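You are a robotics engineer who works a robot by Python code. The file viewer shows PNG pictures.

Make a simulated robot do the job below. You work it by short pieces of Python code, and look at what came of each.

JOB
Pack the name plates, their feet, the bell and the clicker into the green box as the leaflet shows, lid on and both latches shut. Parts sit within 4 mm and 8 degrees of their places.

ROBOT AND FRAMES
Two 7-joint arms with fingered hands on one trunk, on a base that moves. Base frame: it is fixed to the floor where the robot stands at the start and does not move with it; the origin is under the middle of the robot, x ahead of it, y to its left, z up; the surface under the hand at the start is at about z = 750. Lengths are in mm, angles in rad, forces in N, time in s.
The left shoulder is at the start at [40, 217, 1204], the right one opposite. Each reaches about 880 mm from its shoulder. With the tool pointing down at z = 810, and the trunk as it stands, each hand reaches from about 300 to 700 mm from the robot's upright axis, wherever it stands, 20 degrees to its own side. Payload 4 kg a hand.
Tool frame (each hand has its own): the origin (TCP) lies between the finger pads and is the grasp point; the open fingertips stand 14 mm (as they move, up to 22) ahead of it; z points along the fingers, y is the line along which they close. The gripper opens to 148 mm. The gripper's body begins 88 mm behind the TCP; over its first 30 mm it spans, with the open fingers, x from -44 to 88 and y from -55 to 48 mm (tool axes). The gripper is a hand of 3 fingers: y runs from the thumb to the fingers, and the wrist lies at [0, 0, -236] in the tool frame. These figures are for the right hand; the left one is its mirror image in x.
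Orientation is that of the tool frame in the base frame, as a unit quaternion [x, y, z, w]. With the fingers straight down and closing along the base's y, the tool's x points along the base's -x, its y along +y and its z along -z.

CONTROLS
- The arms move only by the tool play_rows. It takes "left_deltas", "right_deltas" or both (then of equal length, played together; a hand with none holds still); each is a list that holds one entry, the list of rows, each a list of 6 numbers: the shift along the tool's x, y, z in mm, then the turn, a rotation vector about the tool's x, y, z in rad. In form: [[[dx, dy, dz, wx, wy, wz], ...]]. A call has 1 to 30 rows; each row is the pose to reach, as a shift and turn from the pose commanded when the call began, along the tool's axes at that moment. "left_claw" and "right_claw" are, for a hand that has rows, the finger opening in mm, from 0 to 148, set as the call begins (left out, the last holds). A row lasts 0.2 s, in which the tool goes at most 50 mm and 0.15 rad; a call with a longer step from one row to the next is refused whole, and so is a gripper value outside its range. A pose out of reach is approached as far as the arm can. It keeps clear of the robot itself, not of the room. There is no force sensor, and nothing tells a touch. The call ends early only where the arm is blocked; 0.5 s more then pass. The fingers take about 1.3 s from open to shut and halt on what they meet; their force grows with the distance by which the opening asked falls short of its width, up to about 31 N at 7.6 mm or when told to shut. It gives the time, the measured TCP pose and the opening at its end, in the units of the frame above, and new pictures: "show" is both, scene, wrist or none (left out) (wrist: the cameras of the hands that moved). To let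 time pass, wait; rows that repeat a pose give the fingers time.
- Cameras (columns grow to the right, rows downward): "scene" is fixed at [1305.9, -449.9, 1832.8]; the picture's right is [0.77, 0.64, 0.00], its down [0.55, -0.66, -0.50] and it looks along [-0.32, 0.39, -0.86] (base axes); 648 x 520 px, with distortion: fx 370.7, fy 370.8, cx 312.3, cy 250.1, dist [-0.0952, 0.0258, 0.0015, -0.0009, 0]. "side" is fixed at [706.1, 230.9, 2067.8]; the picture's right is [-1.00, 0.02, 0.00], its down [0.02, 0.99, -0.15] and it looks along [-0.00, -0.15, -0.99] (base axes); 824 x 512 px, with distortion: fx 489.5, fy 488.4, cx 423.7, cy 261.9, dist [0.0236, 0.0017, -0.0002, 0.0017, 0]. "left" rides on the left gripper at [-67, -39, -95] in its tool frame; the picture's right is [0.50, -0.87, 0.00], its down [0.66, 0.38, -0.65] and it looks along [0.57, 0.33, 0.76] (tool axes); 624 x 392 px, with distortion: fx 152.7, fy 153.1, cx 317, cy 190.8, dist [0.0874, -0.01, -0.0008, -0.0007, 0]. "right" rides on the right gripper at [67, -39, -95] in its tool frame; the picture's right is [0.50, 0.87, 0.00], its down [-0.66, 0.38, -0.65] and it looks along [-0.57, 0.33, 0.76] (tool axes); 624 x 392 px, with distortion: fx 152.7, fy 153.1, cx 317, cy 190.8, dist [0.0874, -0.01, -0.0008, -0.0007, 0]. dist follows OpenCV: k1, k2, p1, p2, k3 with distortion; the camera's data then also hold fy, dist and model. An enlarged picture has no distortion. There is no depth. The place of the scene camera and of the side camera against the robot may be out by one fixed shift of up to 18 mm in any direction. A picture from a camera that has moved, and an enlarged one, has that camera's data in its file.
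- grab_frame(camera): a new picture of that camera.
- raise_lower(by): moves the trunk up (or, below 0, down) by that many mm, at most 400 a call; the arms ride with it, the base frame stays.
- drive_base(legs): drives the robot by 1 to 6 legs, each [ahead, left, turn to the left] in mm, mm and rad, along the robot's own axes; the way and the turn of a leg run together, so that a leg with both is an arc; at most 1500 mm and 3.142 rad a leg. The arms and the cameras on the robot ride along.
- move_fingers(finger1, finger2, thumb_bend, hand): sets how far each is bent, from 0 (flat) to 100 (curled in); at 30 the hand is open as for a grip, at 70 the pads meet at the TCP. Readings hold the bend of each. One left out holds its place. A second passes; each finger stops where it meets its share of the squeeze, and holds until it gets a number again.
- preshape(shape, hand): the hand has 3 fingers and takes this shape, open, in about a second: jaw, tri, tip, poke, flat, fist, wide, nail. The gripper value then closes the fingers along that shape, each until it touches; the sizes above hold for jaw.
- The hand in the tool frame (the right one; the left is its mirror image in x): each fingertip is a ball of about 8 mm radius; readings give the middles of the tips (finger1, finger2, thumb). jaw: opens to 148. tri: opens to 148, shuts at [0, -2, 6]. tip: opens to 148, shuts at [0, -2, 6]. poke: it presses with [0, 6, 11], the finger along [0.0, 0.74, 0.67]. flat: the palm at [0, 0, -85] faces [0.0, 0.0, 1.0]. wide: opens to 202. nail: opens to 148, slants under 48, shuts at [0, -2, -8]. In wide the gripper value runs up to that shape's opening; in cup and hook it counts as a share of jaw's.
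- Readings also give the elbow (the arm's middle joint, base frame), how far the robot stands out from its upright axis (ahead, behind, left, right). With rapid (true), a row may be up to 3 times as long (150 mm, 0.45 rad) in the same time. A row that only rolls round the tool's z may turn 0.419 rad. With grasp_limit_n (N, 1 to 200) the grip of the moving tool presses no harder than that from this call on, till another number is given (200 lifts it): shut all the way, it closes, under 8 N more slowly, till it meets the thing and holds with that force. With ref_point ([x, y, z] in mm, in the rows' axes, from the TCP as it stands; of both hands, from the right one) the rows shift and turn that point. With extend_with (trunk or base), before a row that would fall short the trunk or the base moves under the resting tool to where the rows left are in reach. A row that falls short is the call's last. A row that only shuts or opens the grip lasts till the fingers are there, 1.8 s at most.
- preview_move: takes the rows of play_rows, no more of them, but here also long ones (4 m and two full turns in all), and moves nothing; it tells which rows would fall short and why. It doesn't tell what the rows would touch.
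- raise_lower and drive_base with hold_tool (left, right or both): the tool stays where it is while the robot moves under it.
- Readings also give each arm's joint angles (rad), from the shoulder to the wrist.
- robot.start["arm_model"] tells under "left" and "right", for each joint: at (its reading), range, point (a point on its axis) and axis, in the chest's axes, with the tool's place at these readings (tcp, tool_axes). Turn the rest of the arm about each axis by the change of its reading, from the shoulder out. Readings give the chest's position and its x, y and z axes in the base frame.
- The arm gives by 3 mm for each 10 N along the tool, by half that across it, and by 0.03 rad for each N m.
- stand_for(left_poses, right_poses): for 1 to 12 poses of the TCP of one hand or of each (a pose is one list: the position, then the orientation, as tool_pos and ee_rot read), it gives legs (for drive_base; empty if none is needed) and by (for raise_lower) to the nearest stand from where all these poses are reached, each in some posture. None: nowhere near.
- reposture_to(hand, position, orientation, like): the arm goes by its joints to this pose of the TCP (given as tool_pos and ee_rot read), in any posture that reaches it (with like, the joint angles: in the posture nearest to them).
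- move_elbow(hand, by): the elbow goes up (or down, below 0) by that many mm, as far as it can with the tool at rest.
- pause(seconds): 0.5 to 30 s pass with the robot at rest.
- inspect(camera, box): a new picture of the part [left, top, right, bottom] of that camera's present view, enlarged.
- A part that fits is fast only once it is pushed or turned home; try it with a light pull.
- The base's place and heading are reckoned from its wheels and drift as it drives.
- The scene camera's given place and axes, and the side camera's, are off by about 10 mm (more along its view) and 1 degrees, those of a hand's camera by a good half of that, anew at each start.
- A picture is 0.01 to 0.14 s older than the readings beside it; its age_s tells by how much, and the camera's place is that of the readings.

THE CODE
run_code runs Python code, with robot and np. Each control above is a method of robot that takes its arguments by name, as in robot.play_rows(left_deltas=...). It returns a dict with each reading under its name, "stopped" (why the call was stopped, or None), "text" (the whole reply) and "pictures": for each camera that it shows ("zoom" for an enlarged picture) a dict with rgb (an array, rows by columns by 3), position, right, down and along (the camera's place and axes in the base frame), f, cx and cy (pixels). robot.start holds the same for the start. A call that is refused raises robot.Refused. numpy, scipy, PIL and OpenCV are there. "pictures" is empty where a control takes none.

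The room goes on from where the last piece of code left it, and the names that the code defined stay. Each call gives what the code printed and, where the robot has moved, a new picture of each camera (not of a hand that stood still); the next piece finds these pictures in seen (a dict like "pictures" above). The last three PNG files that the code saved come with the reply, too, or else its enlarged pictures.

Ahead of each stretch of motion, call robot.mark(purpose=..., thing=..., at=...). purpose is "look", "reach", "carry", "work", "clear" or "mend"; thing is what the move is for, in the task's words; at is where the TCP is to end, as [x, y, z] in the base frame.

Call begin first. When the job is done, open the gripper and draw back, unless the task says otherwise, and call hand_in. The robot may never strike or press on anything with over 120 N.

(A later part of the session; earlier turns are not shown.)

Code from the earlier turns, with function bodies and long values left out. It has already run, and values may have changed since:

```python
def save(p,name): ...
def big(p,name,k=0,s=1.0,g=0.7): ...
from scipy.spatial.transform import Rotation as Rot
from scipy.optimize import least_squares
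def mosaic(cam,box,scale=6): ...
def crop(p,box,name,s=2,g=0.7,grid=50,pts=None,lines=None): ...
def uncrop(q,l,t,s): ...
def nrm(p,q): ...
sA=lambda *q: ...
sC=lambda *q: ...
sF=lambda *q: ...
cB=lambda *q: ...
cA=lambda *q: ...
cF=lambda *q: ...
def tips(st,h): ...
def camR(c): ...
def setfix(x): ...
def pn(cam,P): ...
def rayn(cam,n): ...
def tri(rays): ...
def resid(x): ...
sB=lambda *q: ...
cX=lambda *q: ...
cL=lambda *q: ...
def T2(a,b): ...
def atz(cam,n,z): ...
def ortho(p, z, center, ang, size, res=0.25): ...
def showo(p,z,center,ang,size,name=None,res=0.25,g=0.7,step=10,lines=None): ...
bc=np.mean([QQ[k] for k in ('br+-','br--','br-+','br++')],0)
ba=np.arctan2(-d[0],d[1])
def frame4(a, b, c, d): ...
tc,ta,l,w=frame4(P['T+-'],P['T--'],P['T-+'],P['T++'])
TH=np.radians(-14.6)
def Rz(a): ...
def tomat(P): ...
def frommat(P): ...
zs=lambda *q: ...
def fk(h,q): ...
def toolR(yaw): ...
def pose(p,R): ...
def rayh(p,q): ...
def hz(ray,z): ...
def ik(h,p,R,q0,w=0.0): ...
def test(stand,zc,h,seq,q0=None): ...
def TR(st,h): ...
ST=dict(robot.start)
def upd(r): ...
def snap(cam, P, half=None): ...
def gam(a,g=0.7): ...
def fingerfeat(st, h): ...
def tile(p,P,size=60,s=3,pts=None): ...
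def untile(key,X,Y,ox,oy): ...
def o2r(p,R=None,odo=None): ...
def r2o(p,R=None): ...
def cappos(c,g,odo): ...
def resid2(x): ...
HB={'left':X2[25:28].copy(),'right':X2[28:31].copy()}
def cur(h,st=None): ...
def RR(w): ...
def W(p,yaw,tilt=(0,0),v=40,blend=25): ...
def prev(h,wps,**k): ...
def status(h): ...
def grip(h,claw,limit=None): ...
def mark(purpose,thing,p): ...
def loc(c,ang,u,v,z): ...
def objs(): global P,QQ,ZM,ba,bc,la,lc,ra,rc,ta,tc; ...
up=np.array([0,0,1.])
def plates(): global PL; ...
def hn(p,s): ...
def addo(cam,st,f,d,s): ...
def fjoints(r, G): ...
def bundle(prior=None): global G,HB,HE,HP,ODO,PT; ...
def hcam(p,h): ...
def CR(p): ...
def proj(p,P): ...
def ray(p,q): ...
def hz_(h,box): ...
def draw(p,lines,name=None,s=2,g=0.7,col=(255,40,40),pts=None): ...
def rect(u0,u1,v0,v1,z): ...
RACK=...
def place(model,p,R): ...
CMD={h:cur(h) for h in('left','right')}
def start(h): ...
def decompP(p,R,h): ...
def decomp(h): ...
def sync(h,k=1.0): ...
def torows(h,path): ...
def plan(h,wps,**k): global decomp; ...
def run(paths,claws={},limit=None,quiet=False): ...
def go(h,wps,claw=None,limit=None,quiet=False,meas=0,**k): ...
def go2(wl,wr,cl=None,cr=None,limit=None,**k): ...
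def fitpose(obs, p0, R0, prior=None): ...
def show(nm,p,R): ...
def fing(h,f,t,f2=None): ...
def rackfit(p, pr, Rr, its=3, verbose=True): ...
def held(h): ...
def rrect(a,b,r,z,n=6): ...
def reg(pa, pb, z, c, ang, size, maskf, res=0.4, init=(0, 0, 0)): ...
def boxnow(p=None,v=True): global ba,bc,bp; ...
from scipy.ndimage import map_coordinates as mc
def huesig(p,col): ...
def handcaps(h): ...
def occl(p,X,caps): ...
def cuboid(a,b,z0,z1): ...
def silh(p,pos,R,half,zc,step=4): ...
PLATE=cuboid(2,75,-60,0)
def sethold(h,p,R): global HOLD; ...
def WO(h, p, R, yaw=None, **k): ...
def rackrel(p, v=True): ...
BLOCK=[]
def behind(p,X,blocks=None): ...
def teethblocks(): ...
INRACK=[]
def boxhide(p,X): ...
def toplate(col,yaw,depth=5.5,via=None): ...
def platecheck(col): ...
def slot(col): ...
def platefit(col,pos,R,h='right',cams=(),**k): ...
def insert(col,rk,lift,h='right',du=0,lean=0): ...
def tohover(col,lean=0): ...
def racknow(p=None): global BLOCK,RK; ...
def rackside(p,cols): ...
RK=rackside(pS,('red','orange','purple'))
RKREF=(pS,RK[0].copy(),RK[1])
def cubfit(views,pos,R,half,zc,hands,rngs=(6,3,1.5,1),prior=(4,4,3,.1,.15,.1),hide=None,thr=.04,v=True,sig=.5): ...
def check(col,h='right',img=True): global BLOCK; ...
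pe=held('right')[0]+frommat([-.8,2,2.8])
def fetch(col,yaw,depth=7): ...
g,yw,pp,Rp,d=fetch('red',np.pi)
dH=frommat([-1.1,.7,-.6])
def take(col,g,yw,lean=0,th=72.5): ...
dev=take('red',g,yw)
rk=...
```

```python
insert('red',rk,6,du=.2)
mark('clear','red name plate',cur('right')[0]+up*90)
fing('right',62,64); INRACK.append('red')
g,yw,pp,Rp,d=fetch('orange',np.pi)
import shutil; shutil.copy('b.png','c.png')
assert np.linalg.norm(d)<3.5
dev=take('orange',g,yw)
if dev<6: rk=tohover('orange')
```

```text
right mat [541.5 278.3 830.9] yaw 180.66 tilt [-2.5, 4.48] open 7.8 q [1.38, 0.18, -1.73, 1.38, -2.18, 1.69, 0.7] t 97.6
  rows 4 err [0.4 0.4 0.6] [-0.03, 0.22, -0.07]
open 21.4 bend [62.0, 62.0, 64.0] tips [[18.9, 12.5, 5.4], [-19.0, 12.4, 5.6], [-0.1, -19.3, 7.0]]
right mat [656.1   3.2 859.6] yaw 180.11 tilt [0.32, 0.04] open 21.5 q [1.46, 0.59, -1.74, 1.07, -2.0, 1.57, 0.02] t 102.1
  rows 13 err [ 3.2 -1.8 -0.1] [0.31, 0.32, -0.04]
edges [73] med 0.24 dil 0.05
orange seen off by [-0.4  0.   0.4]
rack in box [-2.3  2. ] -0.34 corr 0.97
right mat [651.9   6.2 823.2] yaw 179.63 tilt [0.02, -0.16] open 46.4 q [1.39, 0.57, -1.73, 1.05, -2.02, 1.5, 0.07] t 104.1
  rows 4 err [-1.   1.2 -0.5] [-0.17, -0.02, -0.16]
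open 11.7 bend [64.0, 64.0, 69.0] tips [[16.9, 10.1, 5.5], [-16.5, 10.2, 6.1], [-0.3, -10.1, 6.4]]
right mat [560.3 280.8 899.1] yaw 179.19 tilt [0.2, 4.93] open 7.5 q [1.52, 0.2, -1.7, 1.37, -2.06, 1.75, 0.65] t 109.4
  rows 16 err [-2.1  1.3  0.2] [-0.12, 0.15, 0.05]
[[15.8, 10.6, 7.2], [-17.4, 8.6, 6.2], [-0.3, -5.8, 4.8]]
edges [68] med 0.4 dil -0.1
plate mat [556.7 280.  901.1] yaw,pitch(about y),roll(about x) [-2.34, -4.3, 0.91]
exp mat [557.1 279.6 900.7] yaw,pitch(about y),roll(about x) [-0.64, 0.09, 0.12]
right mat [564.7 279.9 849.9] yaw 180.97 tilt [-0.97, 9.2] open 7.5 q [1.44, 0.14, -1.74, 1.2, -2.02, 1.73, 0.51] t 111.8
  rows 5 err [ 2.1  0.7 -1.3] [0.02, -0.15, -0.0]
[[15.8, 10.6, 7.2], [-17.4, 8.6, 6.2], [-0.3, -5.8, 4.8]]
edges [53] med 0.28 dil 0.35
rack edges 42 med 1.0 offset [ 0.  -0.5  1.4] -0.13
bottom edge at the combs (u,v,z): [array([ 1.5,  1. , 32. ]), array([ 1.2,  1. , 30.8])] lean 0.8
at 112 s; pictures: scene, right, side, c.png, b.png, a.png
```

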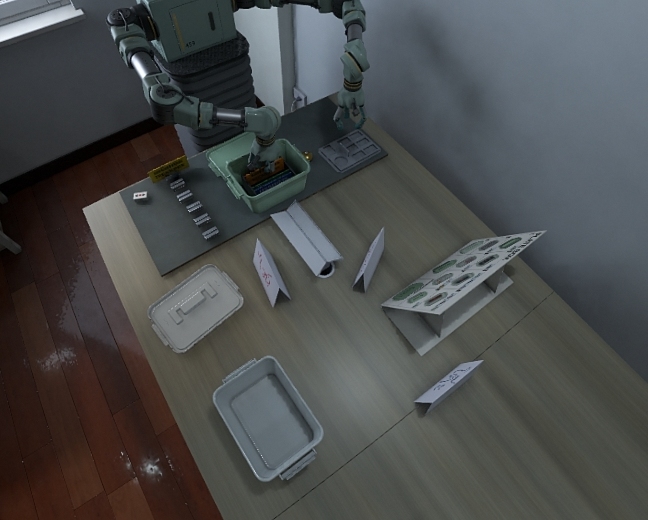

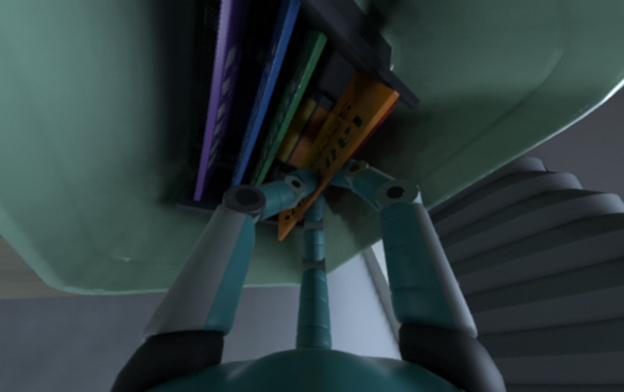

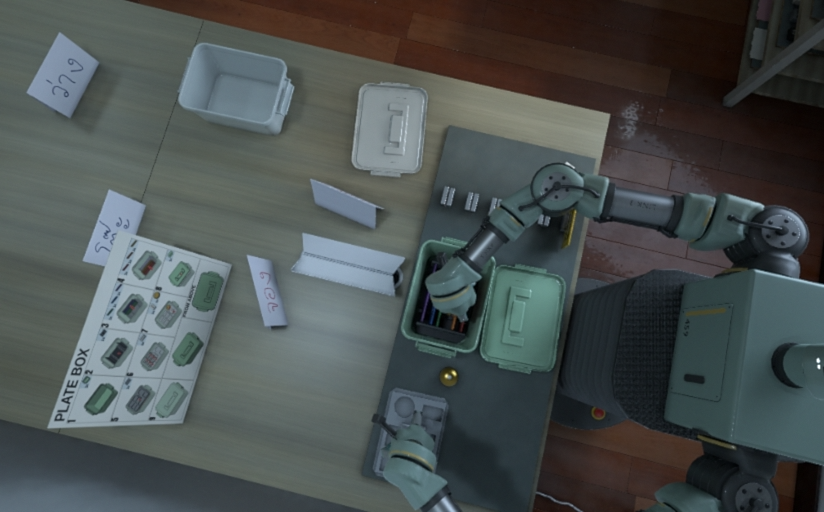

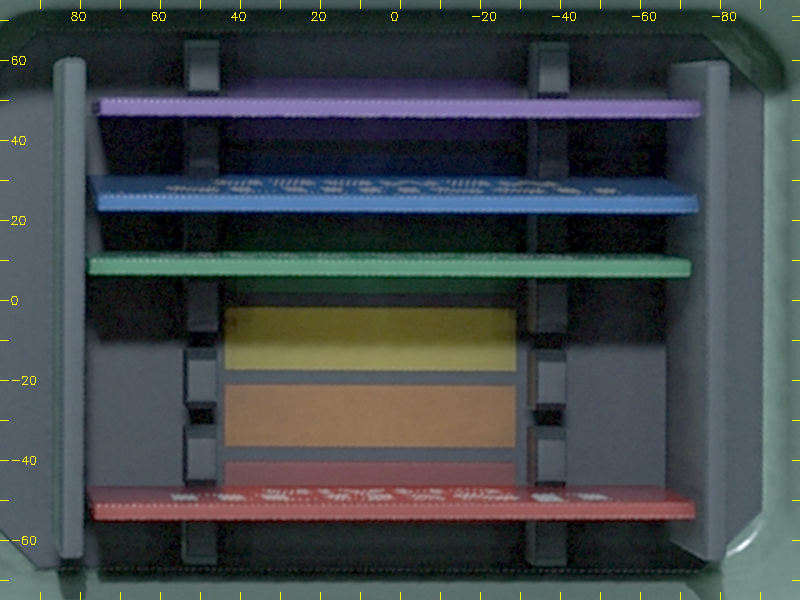

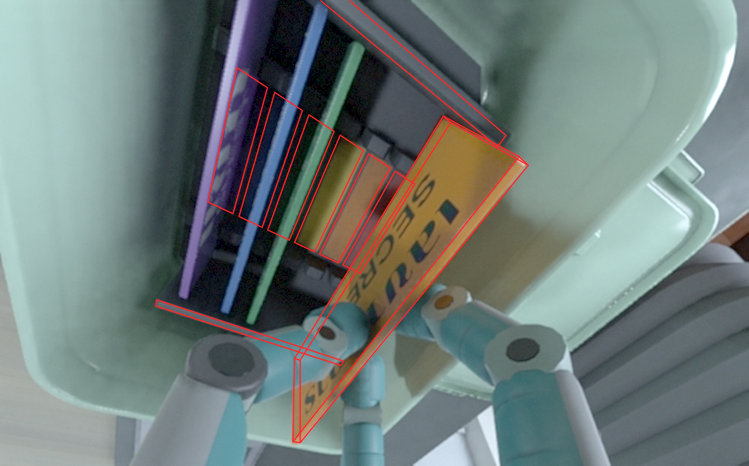

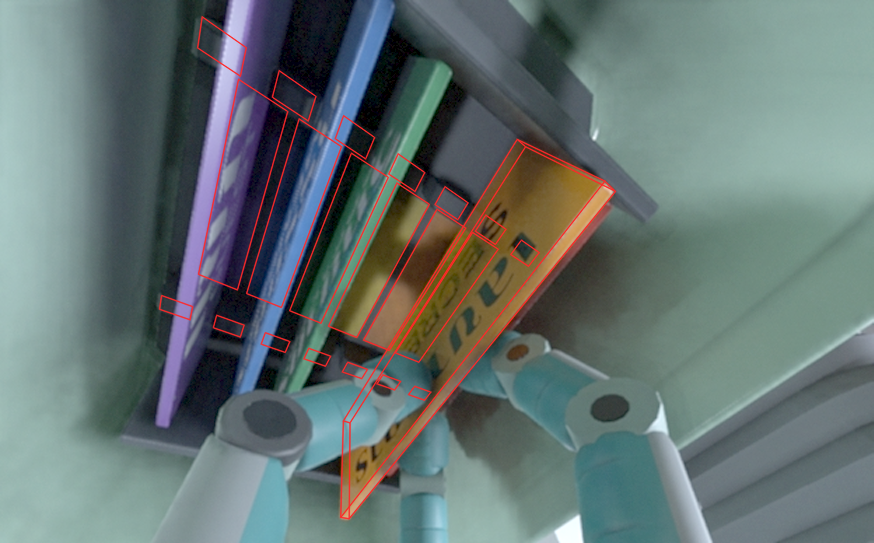

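```python
insert('orange',rk,9,du=.2)
mark('clear','orange name plate',cur('right')[0]+up*90)
fing('right',63,65); INRACK.append('orange')
c,a,_=PL['yellow']; prev('right',[W(cur('right')[0]+up*100,a+np.pi),W(np.r_[c[:2],920],a+np.pi),W(c,a+np.pi)])
g,yw,pp,Rp,d=fetch('yellow',np.pi,depth=6.5)
shutil.copy('b.png','c.png')
assert np.linalg.norm(d)<3.5
dev=take('yellow',g,yw)
if dev<6: rk=tohover('yellow')
```

```text
right mat [562.9 279.2 830.6] yaw 180.97 tilt [-1.68, 8.45] open 7.5 q [1.41, 0.13, -1.75, 1.2, -2.05, 1.7, 0.54] t 113.1
  rows 4 err [ 0.2  0.3 -0.5] [-0.1, 0.08, -0.02]
open 17.9 bend [63.0, 63.0, 65.0] tips [[16.3, 11.0, 6.8], [-18.0, 10.1, 6.0], [-0.3, -17.0, 6.1]]
17 rows: right hand would fall short: row 13, 14 (row 13: joint 4 at its end (1 is at the shoulder); short by 19.0 mm and 0.0 rad; another posture of the arm reaches the last pose; with extend_with the robot looks for a place from which the rows are in reach)
right fingertips at the last pose, as now bent (base frame): [[290.0, -99.0, 818.0], [301.0, -66.0, 818.0], [322.0, -90.0, 818.0]]
right mat [337.9  14.8 914.8] yaw 180.11 tilt [0.07, 0.09] open 18.3 q [1.57, 1.19, -1.8, 2.52, -2.29, 1.72, 0.83] t 118.2
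SHORT {'right': array([20.3, 12.5, 54.6,  0. ,  0. ,  0. ])} t: 118.2
left_tool_pos: [734.7, 435.0, 919.1]
left_ee_rot: [0.119, 0.993, 0.002, -0.002]
left_opening: 50.7
left_shape: jaw
left_bend: [56.0, 56.0, 56.0]
left_fingertips: [[-30.5, 16.8, 6.3], [28.7, 17.3, 6.2], [-0.4, -33.7, 5.4]]
left_joint angles: [1.632, 0.784, -1.826, 1.436, -1.99, 1.634, -1.401
Traceback (most recent call last):
  File "code50", line 6, in <module>
    g,yw,pp,Rp,d=fetch('yellow',np.pi,depth=6.5)
                 ~~~~~^^^^^^^^^^^^^^^^^^^^^^^^^^
  File "code47", line 11, in fetch
    go('right',wps)
    ~~^^^^^^^^^^^^^
  File "code27", line 47, in go
    return run({h:plan(h,wps,**k)},{h:claw},limit,quiet)
  File "code27", line 40, in run
    print('SHORT',E,r['text'][:300]); raise RuntimeError('move fell short')
                                      ^^^^^^^^^^^^^^^^^^^^^^^^^^^^^^^^^^^^^
RuntimeError: move fell short
at 118 s; pictures: scene, right, side
```

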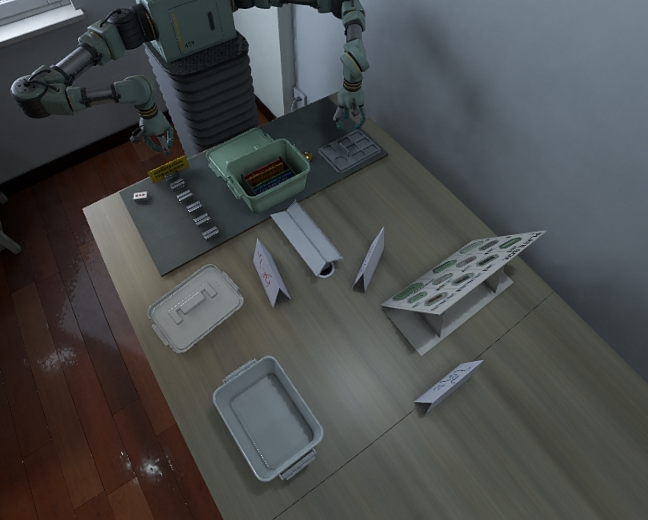

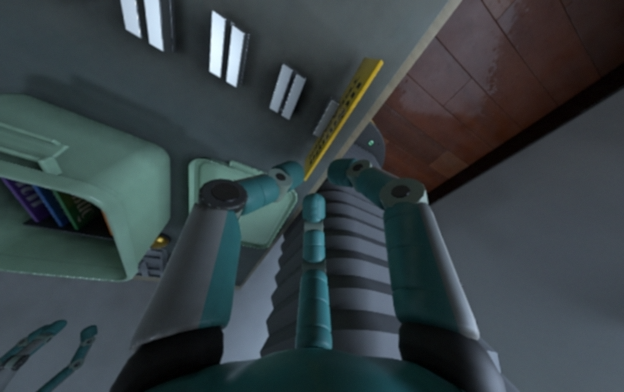

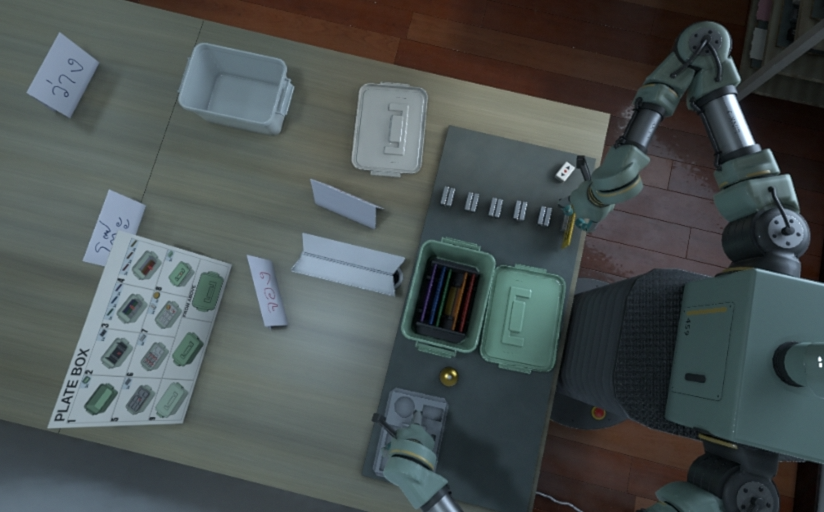

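```python
c,a,_=PL['yellow']; TY=frommat([0,np.radians(4.5),0])[:2]
g=loc(c,a,2.8,0,c[2]-6.5+6); yw=a+np.pi
wps=[W(g+up*38,yw,TY,v=20)]
prev('right',wps+[W(g,yw,TY),W(g+up*24,yw,TY),W(np.r_[g[:2],964]+frommat([70,0,0]),yw,TY)])
mark('reach','yellow name plate',g)
go('right',wps,claw=48)
pp,Rp,p,d=platecheck('yellow'); draw(p,place(PLATE,pp,Rp),'a.png',1.0)
pS=snap('side',bc,80); racknow(pS); showo(pS,824.5,bc,ba,(150,200),'b.png',res=.25,g=.55);
```

```text
9 rows: every row is in reach
right fingertips at the last pose, as now bent (base frame): [[360.0, -121.0, 959.0], [371.0, -87.0, 959.0], [392.0, -111.0, 957.0]]
right mat [322.1  -3.7 862. ] yaw 179.12 tilt [-0.06, 4.4] open 46.8 q [1.44, 1.22, -1.86, 2.45, -2.35, 1.63, 0.79] t 119.5
  rows 4 err [-0.  -1.3 -0.2] [-0.56, -0.08, -0.08]
edges [77] med 0.19 dil -0.54
yellow seen off by [ 0.5  0.7 -0. ]
rack in box [-2.4  2. ] -0.34 corr 0.97
at 120 s; pictures: scene, right, side, a.png, b.png
```

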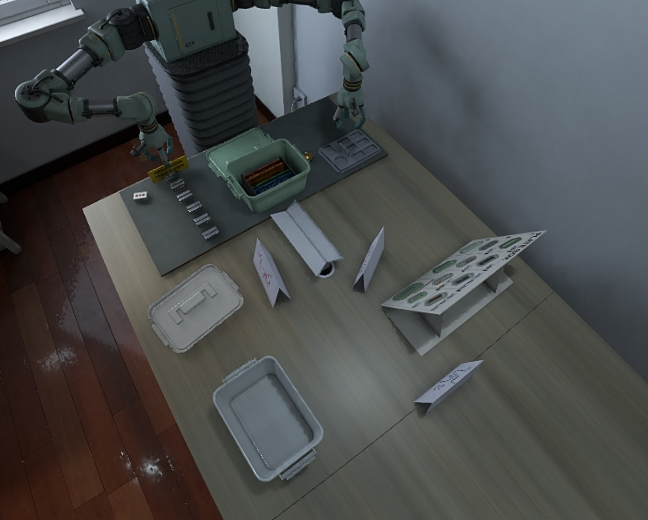

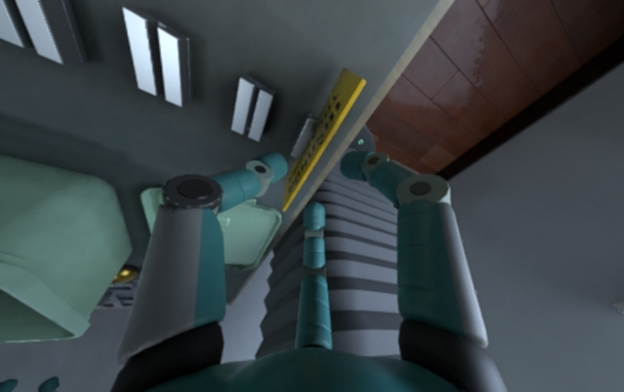

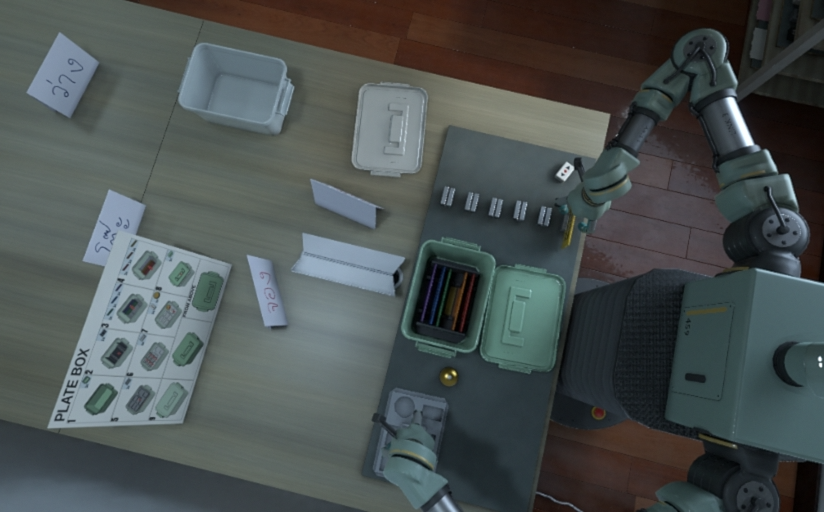

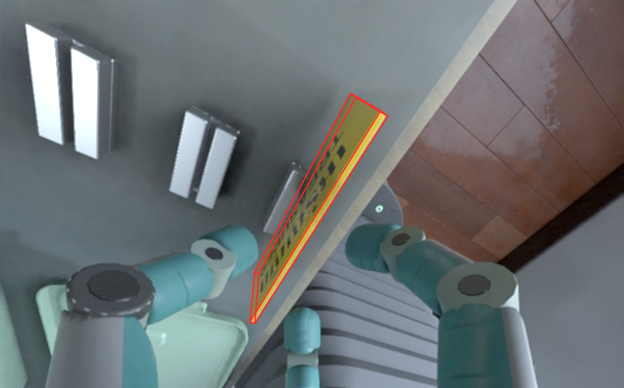

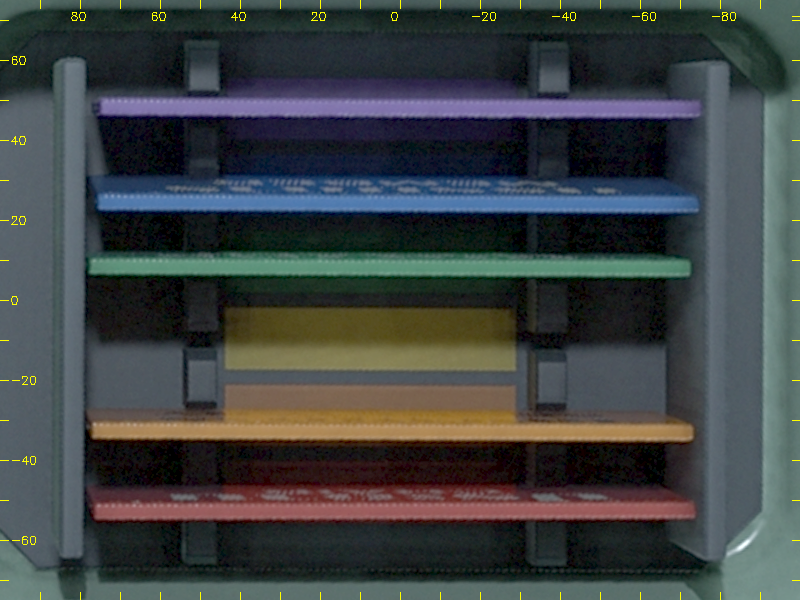

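```python
col='yellow'
go('right',[W(g,yw,TY,v=12)],limit=10,meas=.5)
fing('right',64.5,72.5)
s=slot(col); mark('carry',col+' name plate',s+up*12)
pc=cur('right')[0]; c=loc(c,a,((pc-c)@Rz(a))[0]-3.6,0,c[2])
sethold('right',c,Rz(a)@Rot.from_rotvec([0,-np.radians(2),0]).as_matrix())
Rs=Rz(RK[1]); w=decompP(*CMD['right'],'right')
go('right',[W(w[:3]+up*24,w[3],w[4:],v=9,blend=8),W(np.r_[w[:2],964]+frommat([80,0,0]),w[3],w[4:],v=38,blend=35),WO('right',np.r_[s[:2],966],Rs,v=42,blend=30),WO('right',s+up*76,Rs,v=28)])
print(ST['right_fingertips'])
pp,Rp,ps=platefit(col,*held('right'),prior=(3,.6,.6,.05,.1,.05),rngs=(7,3,1.5,1)); show('plate',pp,Rp); show('exp',*held('right'))
dev=np.degrees(np.linalg.norm(Rot.from_matrix(Rp@held('right')[1].T).as_rotvec())); sethold('right',pp,Rp)
draw(ps[0],place(PLATE,pp,Rp)+place(RACK[:8],RK[0],Rz(RK[1])),'b.png',1.2,.55)
if dev<6: rk=tohover('yellow')
```

```text
right mat [322.6  -2.9 824.2] yaw 179.7 tilt [0.27, 4.85] open 46.8 q [1.33, 1.18, -1.89, 2.39, -2.41, 1.55, 0.82] t 120.8
  rows 4 err [ 0.4 -0.6  0. ] [0.01, 0.35, 0.28]
open 11.7 bend [64.0, 64.0, 68.0] tips [[17.0, 9.9, 5.7], [-16.7, 9.1, 6.0], [-0.2, -10.9, 6.3]]
right mat [583.7 276.  901.1] yaw 179.84 tilt [0.4, 6.92] open 7.5 q [1.52, 0.17, -1.72, 1.22, -2.0, 1.75, 0.51] t 127.2
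  rows 18 err [ 1.  -1.6  1.2] [0.35, 0.11, 0.04]
[[16.5, 8.6, 5.9], [-16.7, 9.1, 6.0], [-0.6, -5.7, 4.2]]
edges [66] med 0.26 dil -0.7
plate mat [581.  276.6 901.8] yaw,pitch(about y),roll(about x) [-0.28, -1.82, -0.04]
exp mat [580.2 276.5 901.7] yaw,pitch(about y),roll(about x) [-0.18, 0.07, 0.14]
right mat [581.3 278.3 850.4] yaw 179.33 tilt [0.44, 8.8] open 7.5 q [1.44, 0.13, -1.74, 1.12, -2.0, 1.7, 0.48] t 128.6
  rows 5 err [-0.6  0.7 -2.3] [-0.26, -0.03, 0.07]
[[16.5, 8.6, 5.9], [-16.7, 9.1, 6.0], [-0.6, -5.7, 4.2]]
edges [54] med 0.4 dil 0.18
rack edges 17 med 0.72 offset [-0.3  1.   0.1] -0.01
bottom edge at the combs (u,v,z): [array([-1.2, -0.6, 32.1]), array([-1.6, -0.6, 31.3])] lean 1.3
at 129 s; pictures: scene, right, side, b.png, a.png
```

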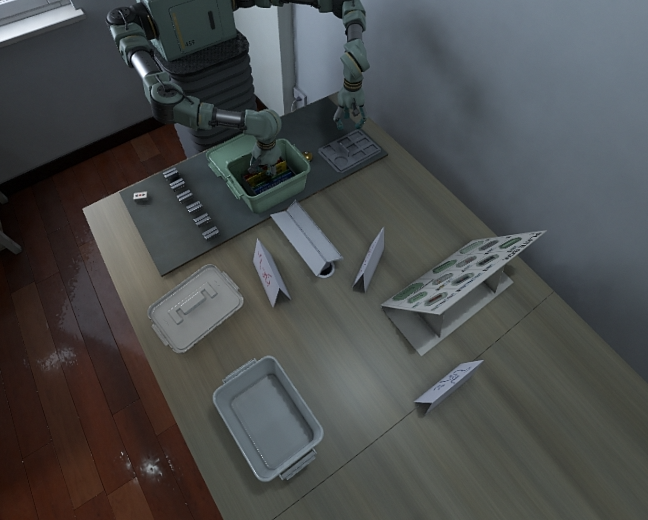

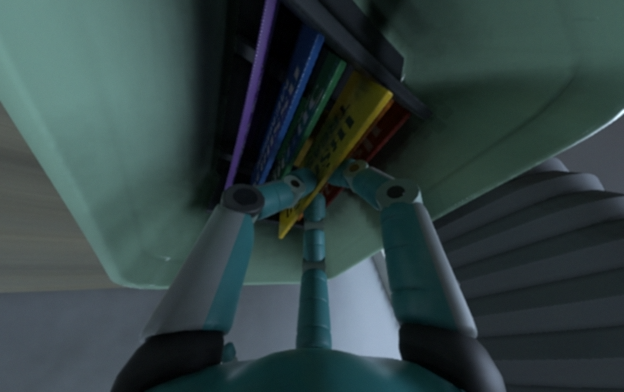

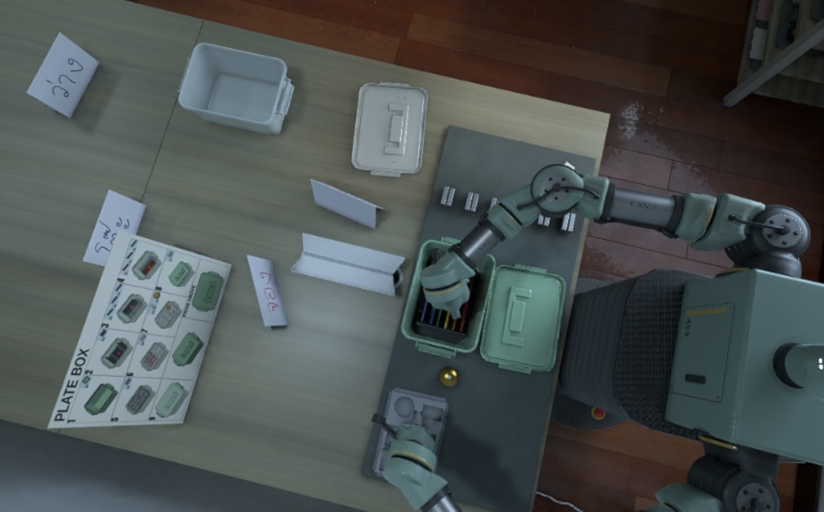

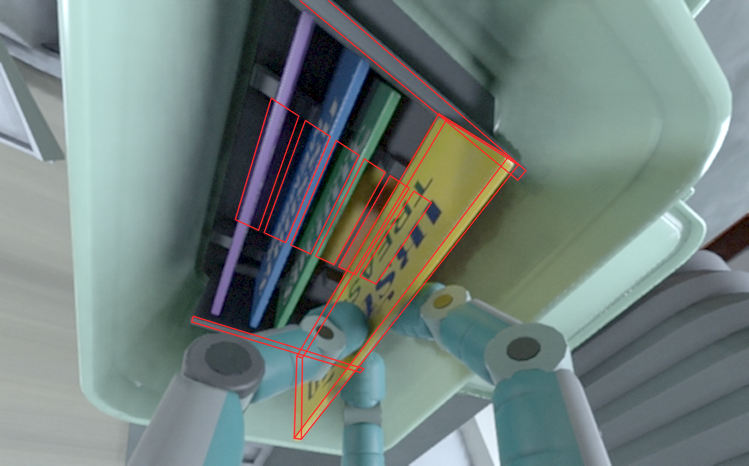

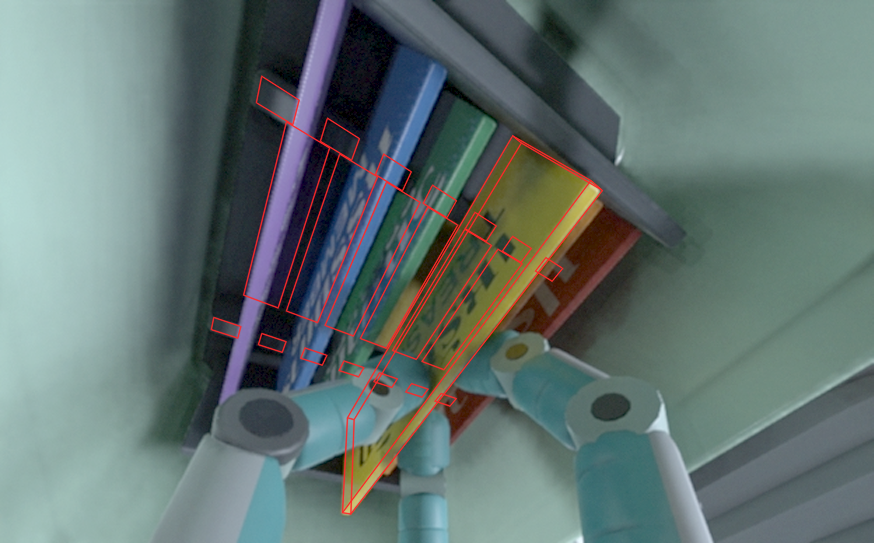

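```python
insert('yellow',rk,13,du=-.3)
mark('clear','yellow name plate',cur('right')[0]+up*50)
fing('right',60,69); INRACK.append('yellow')
w=decompP(*CMD['right'],'right'); gw=loc(RK[0],RK[1],0,-80+0.5,831.5); yw=RK[1]+1.5*np.pi
mark('reach','rack',gw)
wps=[W(np.r_[w[:2],w[2]+30],w[3],w[4:],v=20,blend=10),W(loc(RK[0],RK[1],0,-30,885),w[3]+.9,v=38,blend=20),W(gw+up*50,yw,v=38)]
prev('right',wps+[W(gw,yw)])
go('right',wps)
pS=snap('side',bc,80); showo(pS,824.5,bc,ba,(150,200),'b.png',res=.25,g=.55)
p=hz_('right',[100,0,560,289]); draw(p,sum([place(PLATE[1:2],slot(k),Rz(RK[1])) for k in INRACK],[])+place(RACK[6:8],RK[0],Rz(RK[1])),'a.png',1.5,.55);
```

```text
right mat [580.2 278.8 837.7] yaw 179.17 tilt [0.2, 7.55] open 7.5 q [1.42, 0.13, -1.75, 1.13, -2.02, 1.67, 0.51] t 129.7
  rows 3 err [-0.8  0.2  1. ] [-0.35, 0.31, 0.01]
open 17.6 bend [60.0, 60.0, 69.0] tips [[22.5, 12.7, 6.5], [-21.9, 12.5, 5.3], [-0.3, -10.5, 6.0]]
17 rows: every row is in reach
right fingertips at the last pose, as now bent (base frame): [[637.0, 20.0, 827.0], [594.0, 32.0, 827.0], [621.0, 49.0, 827.0]]
right mat [589.1 199.2 881.9] yaw 269.32 tilt [-0.24, 0.08] open 17.6 q [1.6, 0.36, -1.91, 1.46, -1.93, 1.48, -0.9] t 134.3
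  rows 16 err [ 0.6 -0.2  0.4] [-0.16, -0.21, 0.14]
at 134 s; pictures: scene, right, side, b.png, a.png
```

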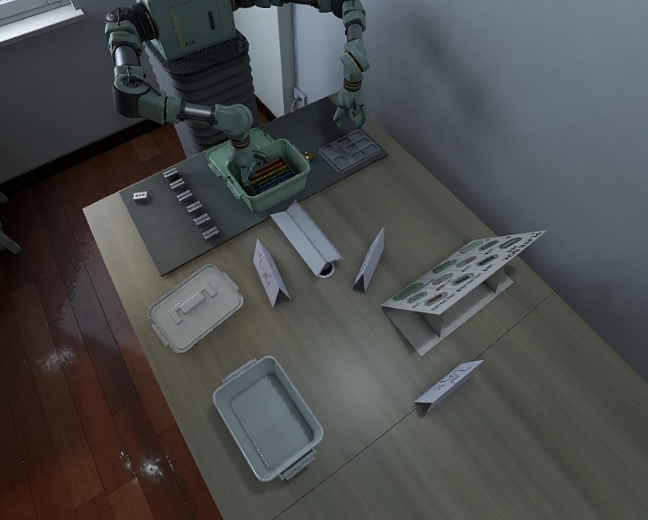

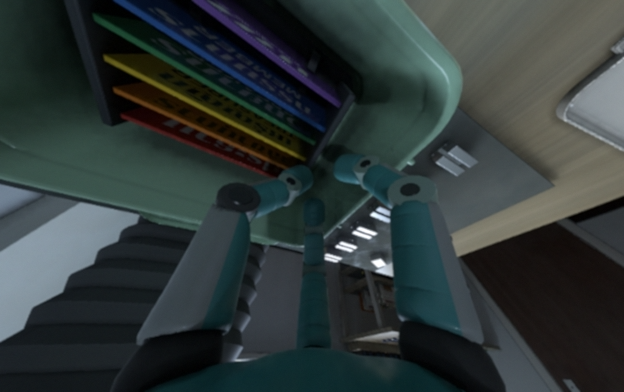

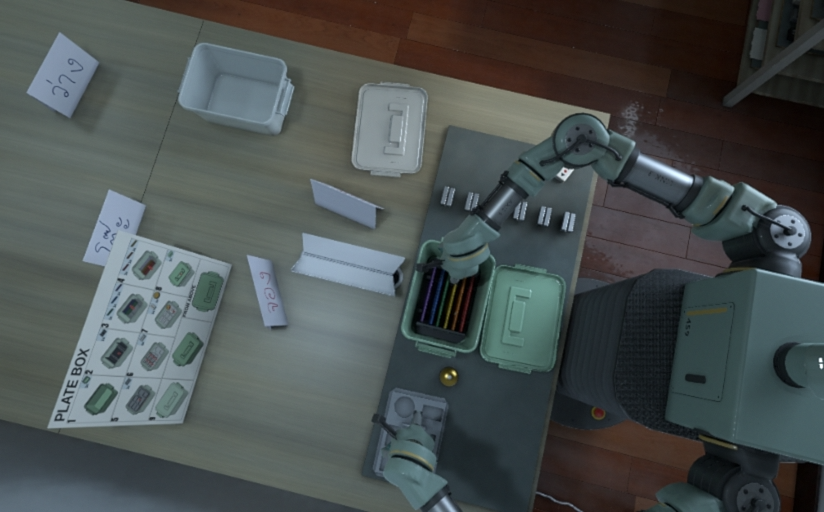

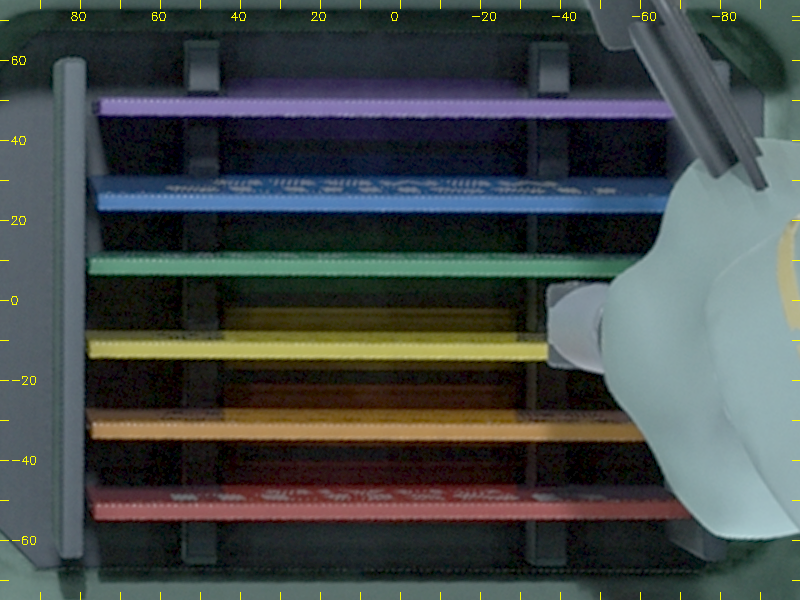

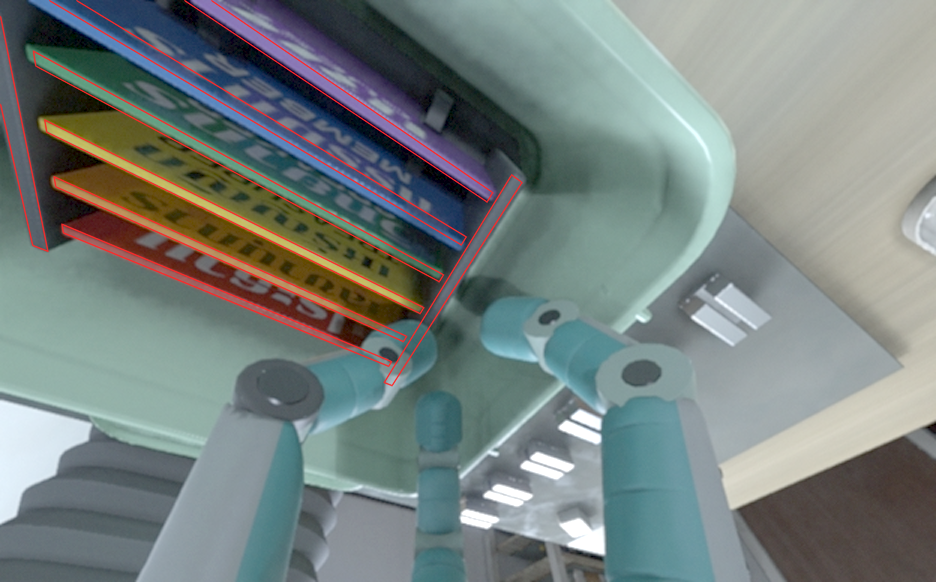

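```python
def racknow(p=None,side=0):
    global RK
    p=snap('side',bc,80) if p is None else p
    m=(lambda U,V:(np.abs(U)<66)&(np.abs(V)>78)&(np.abs(V)<85)) if side==0 else (lambda U,V:(np.abs(U)<66)&(V*side>78)&(V*side<87))
    x,cc=reg(RKREF[0],p,829,RKREF[1],RKREF[2],(150,190),m,res=.25)
    RK=(loc(RKREF[1],RKREF[2],x[0],x[1],759.5),RKREF[2]+x[2]); print('rack in box',((RK[0]-bc)@Rz(ba))[:2],np.degrees(RK[1]-ba).round(2),'corr',round(cc,2))
gw=loc(RK[0],RK[1],0,-80+3.6,831.3)
go('right',[W(gw,yw,v=14)],claw=52,limit=10,meas=.6)
fing('right',60.5,73.5)
w=decompP(*CMD['right'],'right'); tgt=w[:3]+frommat([2.6,-1.8,0])
mark('work','rack',tgt)
go('right',[W(w[:3],w[3],w[4:],v=2,blend=0.1),W(tgt,w[3]+.004,w[4:],v=1.2)])
print(ST['right_fingertips'])
pS=snap('side',bc,80); racknow(pS,1); showo(pS,824.5,bc,ba,(150,200),'b.png',res=.25,g=.55);
```

```text
right mat [587.8 202.4 832.4] yaw 270.0 tilt [0.02, -0.11] open 51.0 q [1.51, 0.34, -1.92, 1.4, -1.97, 1.4, -0.88] t 135.8
  rows 5 err [-0.7 -0.   1.1] [0.52, -0.01, -0.11]
open 20.2 bend [60.0, 60.0, 68.0] tips [[23.7, 14.0, 5.4], [-22.8, 12.8, 5.9], [0.9, -12.7, 6.5]]
right mat [590.9 201.  831.7] yaw 269.89 tilt [0.01, -0.11] open 14.3 q [1.51, 0.33, -1.92, 1.39, -1.96, 1.4, -0.9] t 138.4
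  rows 3 err [-0.1  0.3  0.1] [0.05, -0.01, -0.09]
[[23.7, 14.0, 5.4], [-23.2, 15.3, 6.5], [-0.3, -3.7, 3.2]]
rack in box [-0.6 -1.1] 0.63 corr 0.95
at 138 s; pictures: scene, right, side, b.png
```

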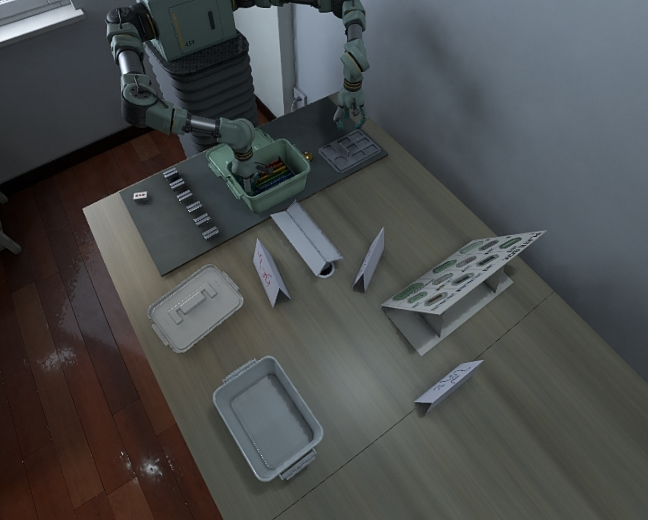

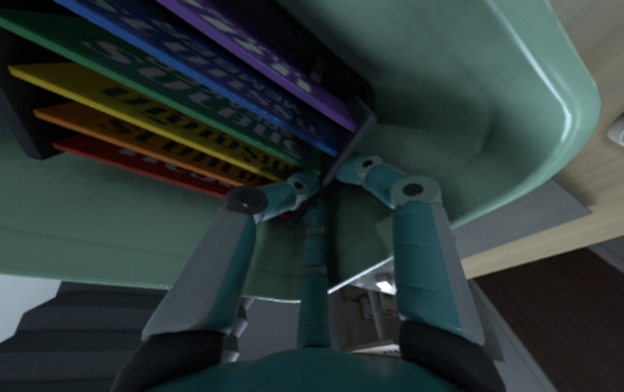

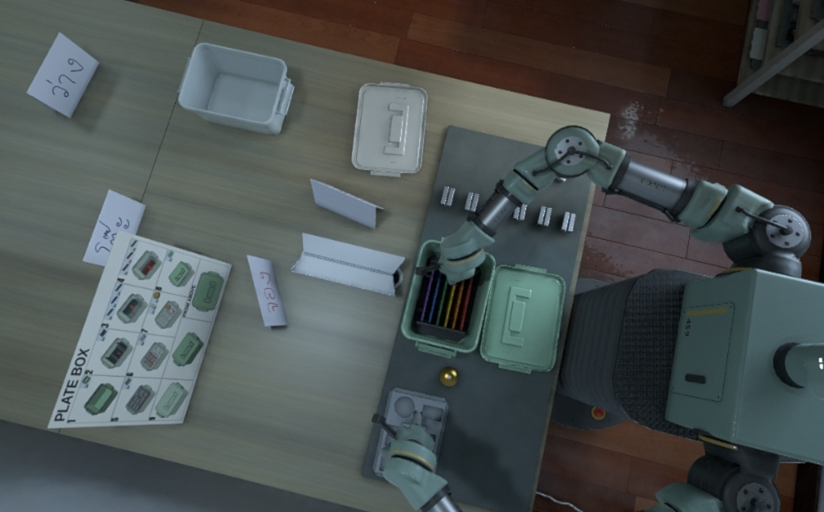

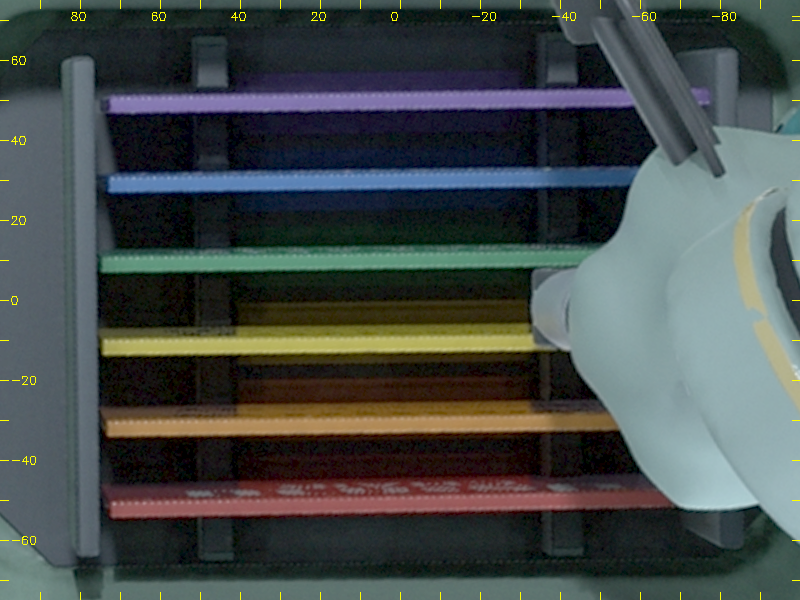

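```python
w=decompP(*CMD['right'],'right')
mark('clear','rack',np.r_[w[:2],925])
fing('right',57,63)
fin=loc(tc,ta,0,-27.5+4.5,ZM+28.3); ywl=ta+1.5*np.pi
hovR=frommat([452,-3,850])
mark('reach','tray',fin)
wr=[W(np.r_[w[:2],w[2]+25]+frommat([0,2,0]),w[3],v=18,blend=8),W(np.r_[w[:2],930]+frommat([0,6,0]),w[3],v=36,blend=25),W(frommat([470,30,925]),TH+np.pi+.3,v=36,blend=40),W(hovR,TH+np.pi,v=30)]
wl=[W(fin+up*75,ywl-.2,v=40,blend=30),W(fin+up*38,ywl,v=25)]
prev('left',wl+[W(fin,ywl),W(fin+up*150,ywl),W(loc(bc,ba,0,-23,935),ba+1.5*np.pi),W(loc(bc,ba,0,-23,857),ba+1.5*np.pi)])
go2(wl,wr)
boxnow(); pS=snap('side',bc,80); racknow(pS); showo(pS,824.5,bc,ba,(150,200),'b.png',res=.3,g=.55)
ZT=10.6
TRAY=[rect(-69.6,69.6,-98.7,98.7,ZT)]+[rect(u-15,u+15,v-26.2,v+26.2,ZT) for u in(-46,0,46) for v in(8,68)]+[rect(-66,-14,-84,-52,ZT),np.array([[32+26*np.cos(t),-68+26*np.sin(t),ZT] for t in np.linspace(0,2*np.pi,25)]),rect(-30,30,-30,-25,ZT+21.7)]
pH=hz_('left',[130,0,540,257]); draw(pH,place(TRAY,np.r_[tc[:2],ZM],Rz(ta)),'a.png',1.5,.7);
```

```text
open 32.3 bend [56.0, 56.0, 63.0] tips [[29.0, 17.5, 6.3], [-28.7, 17.2, 6.0], [-0.3, -19.6, 6.6]]
41 rows: left hand would fall short: row 28, 29, 30 (row 28: the arm would meet the other arm; short by 29.0 mm and 0.0 rad; the last pose is in reach with the trunk moved by -300.0 mm; with extend_with the robot looks for a place from which the rows are in reach)
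left fingertips at the last pose, as now bent (base frame): [[601.0, 84.0, 851.0], [658.0, 68.0, 850.0], [644.0, 125.0, 851.0]]
left mat [598.1 615.2 823.8] yaw 271.4 tilt [0.19, 0.26] open 50.7 q [1.23, 0.76, -1.41, 1.35, -2.33, 1.73, 1.65] t 146.1
  rows 26 err [-0.2  0.7  0.5] [-0.13, 0.25, 0.2]
right mat [452.2  -4.3 850.3] yaw 180.11 tilt [0.25, -0.05] open 32.8 q [1.48, 1.04, -1.83, 2.06, -2.23, 1.53, 0.61] t 146.1
  rows 26 err [ 0.2 -1.3  0.3] [0.11, 0.23, -0.11]
box shift [-0.1  0.2] -0.01 corr 0.5 -> [591.4 276.9 868.3]
rack in box [-0.4 -1.2] 0.66 corr 0.9
at 146 s; pictures: scene, right, left, side, b.png, a.png
```

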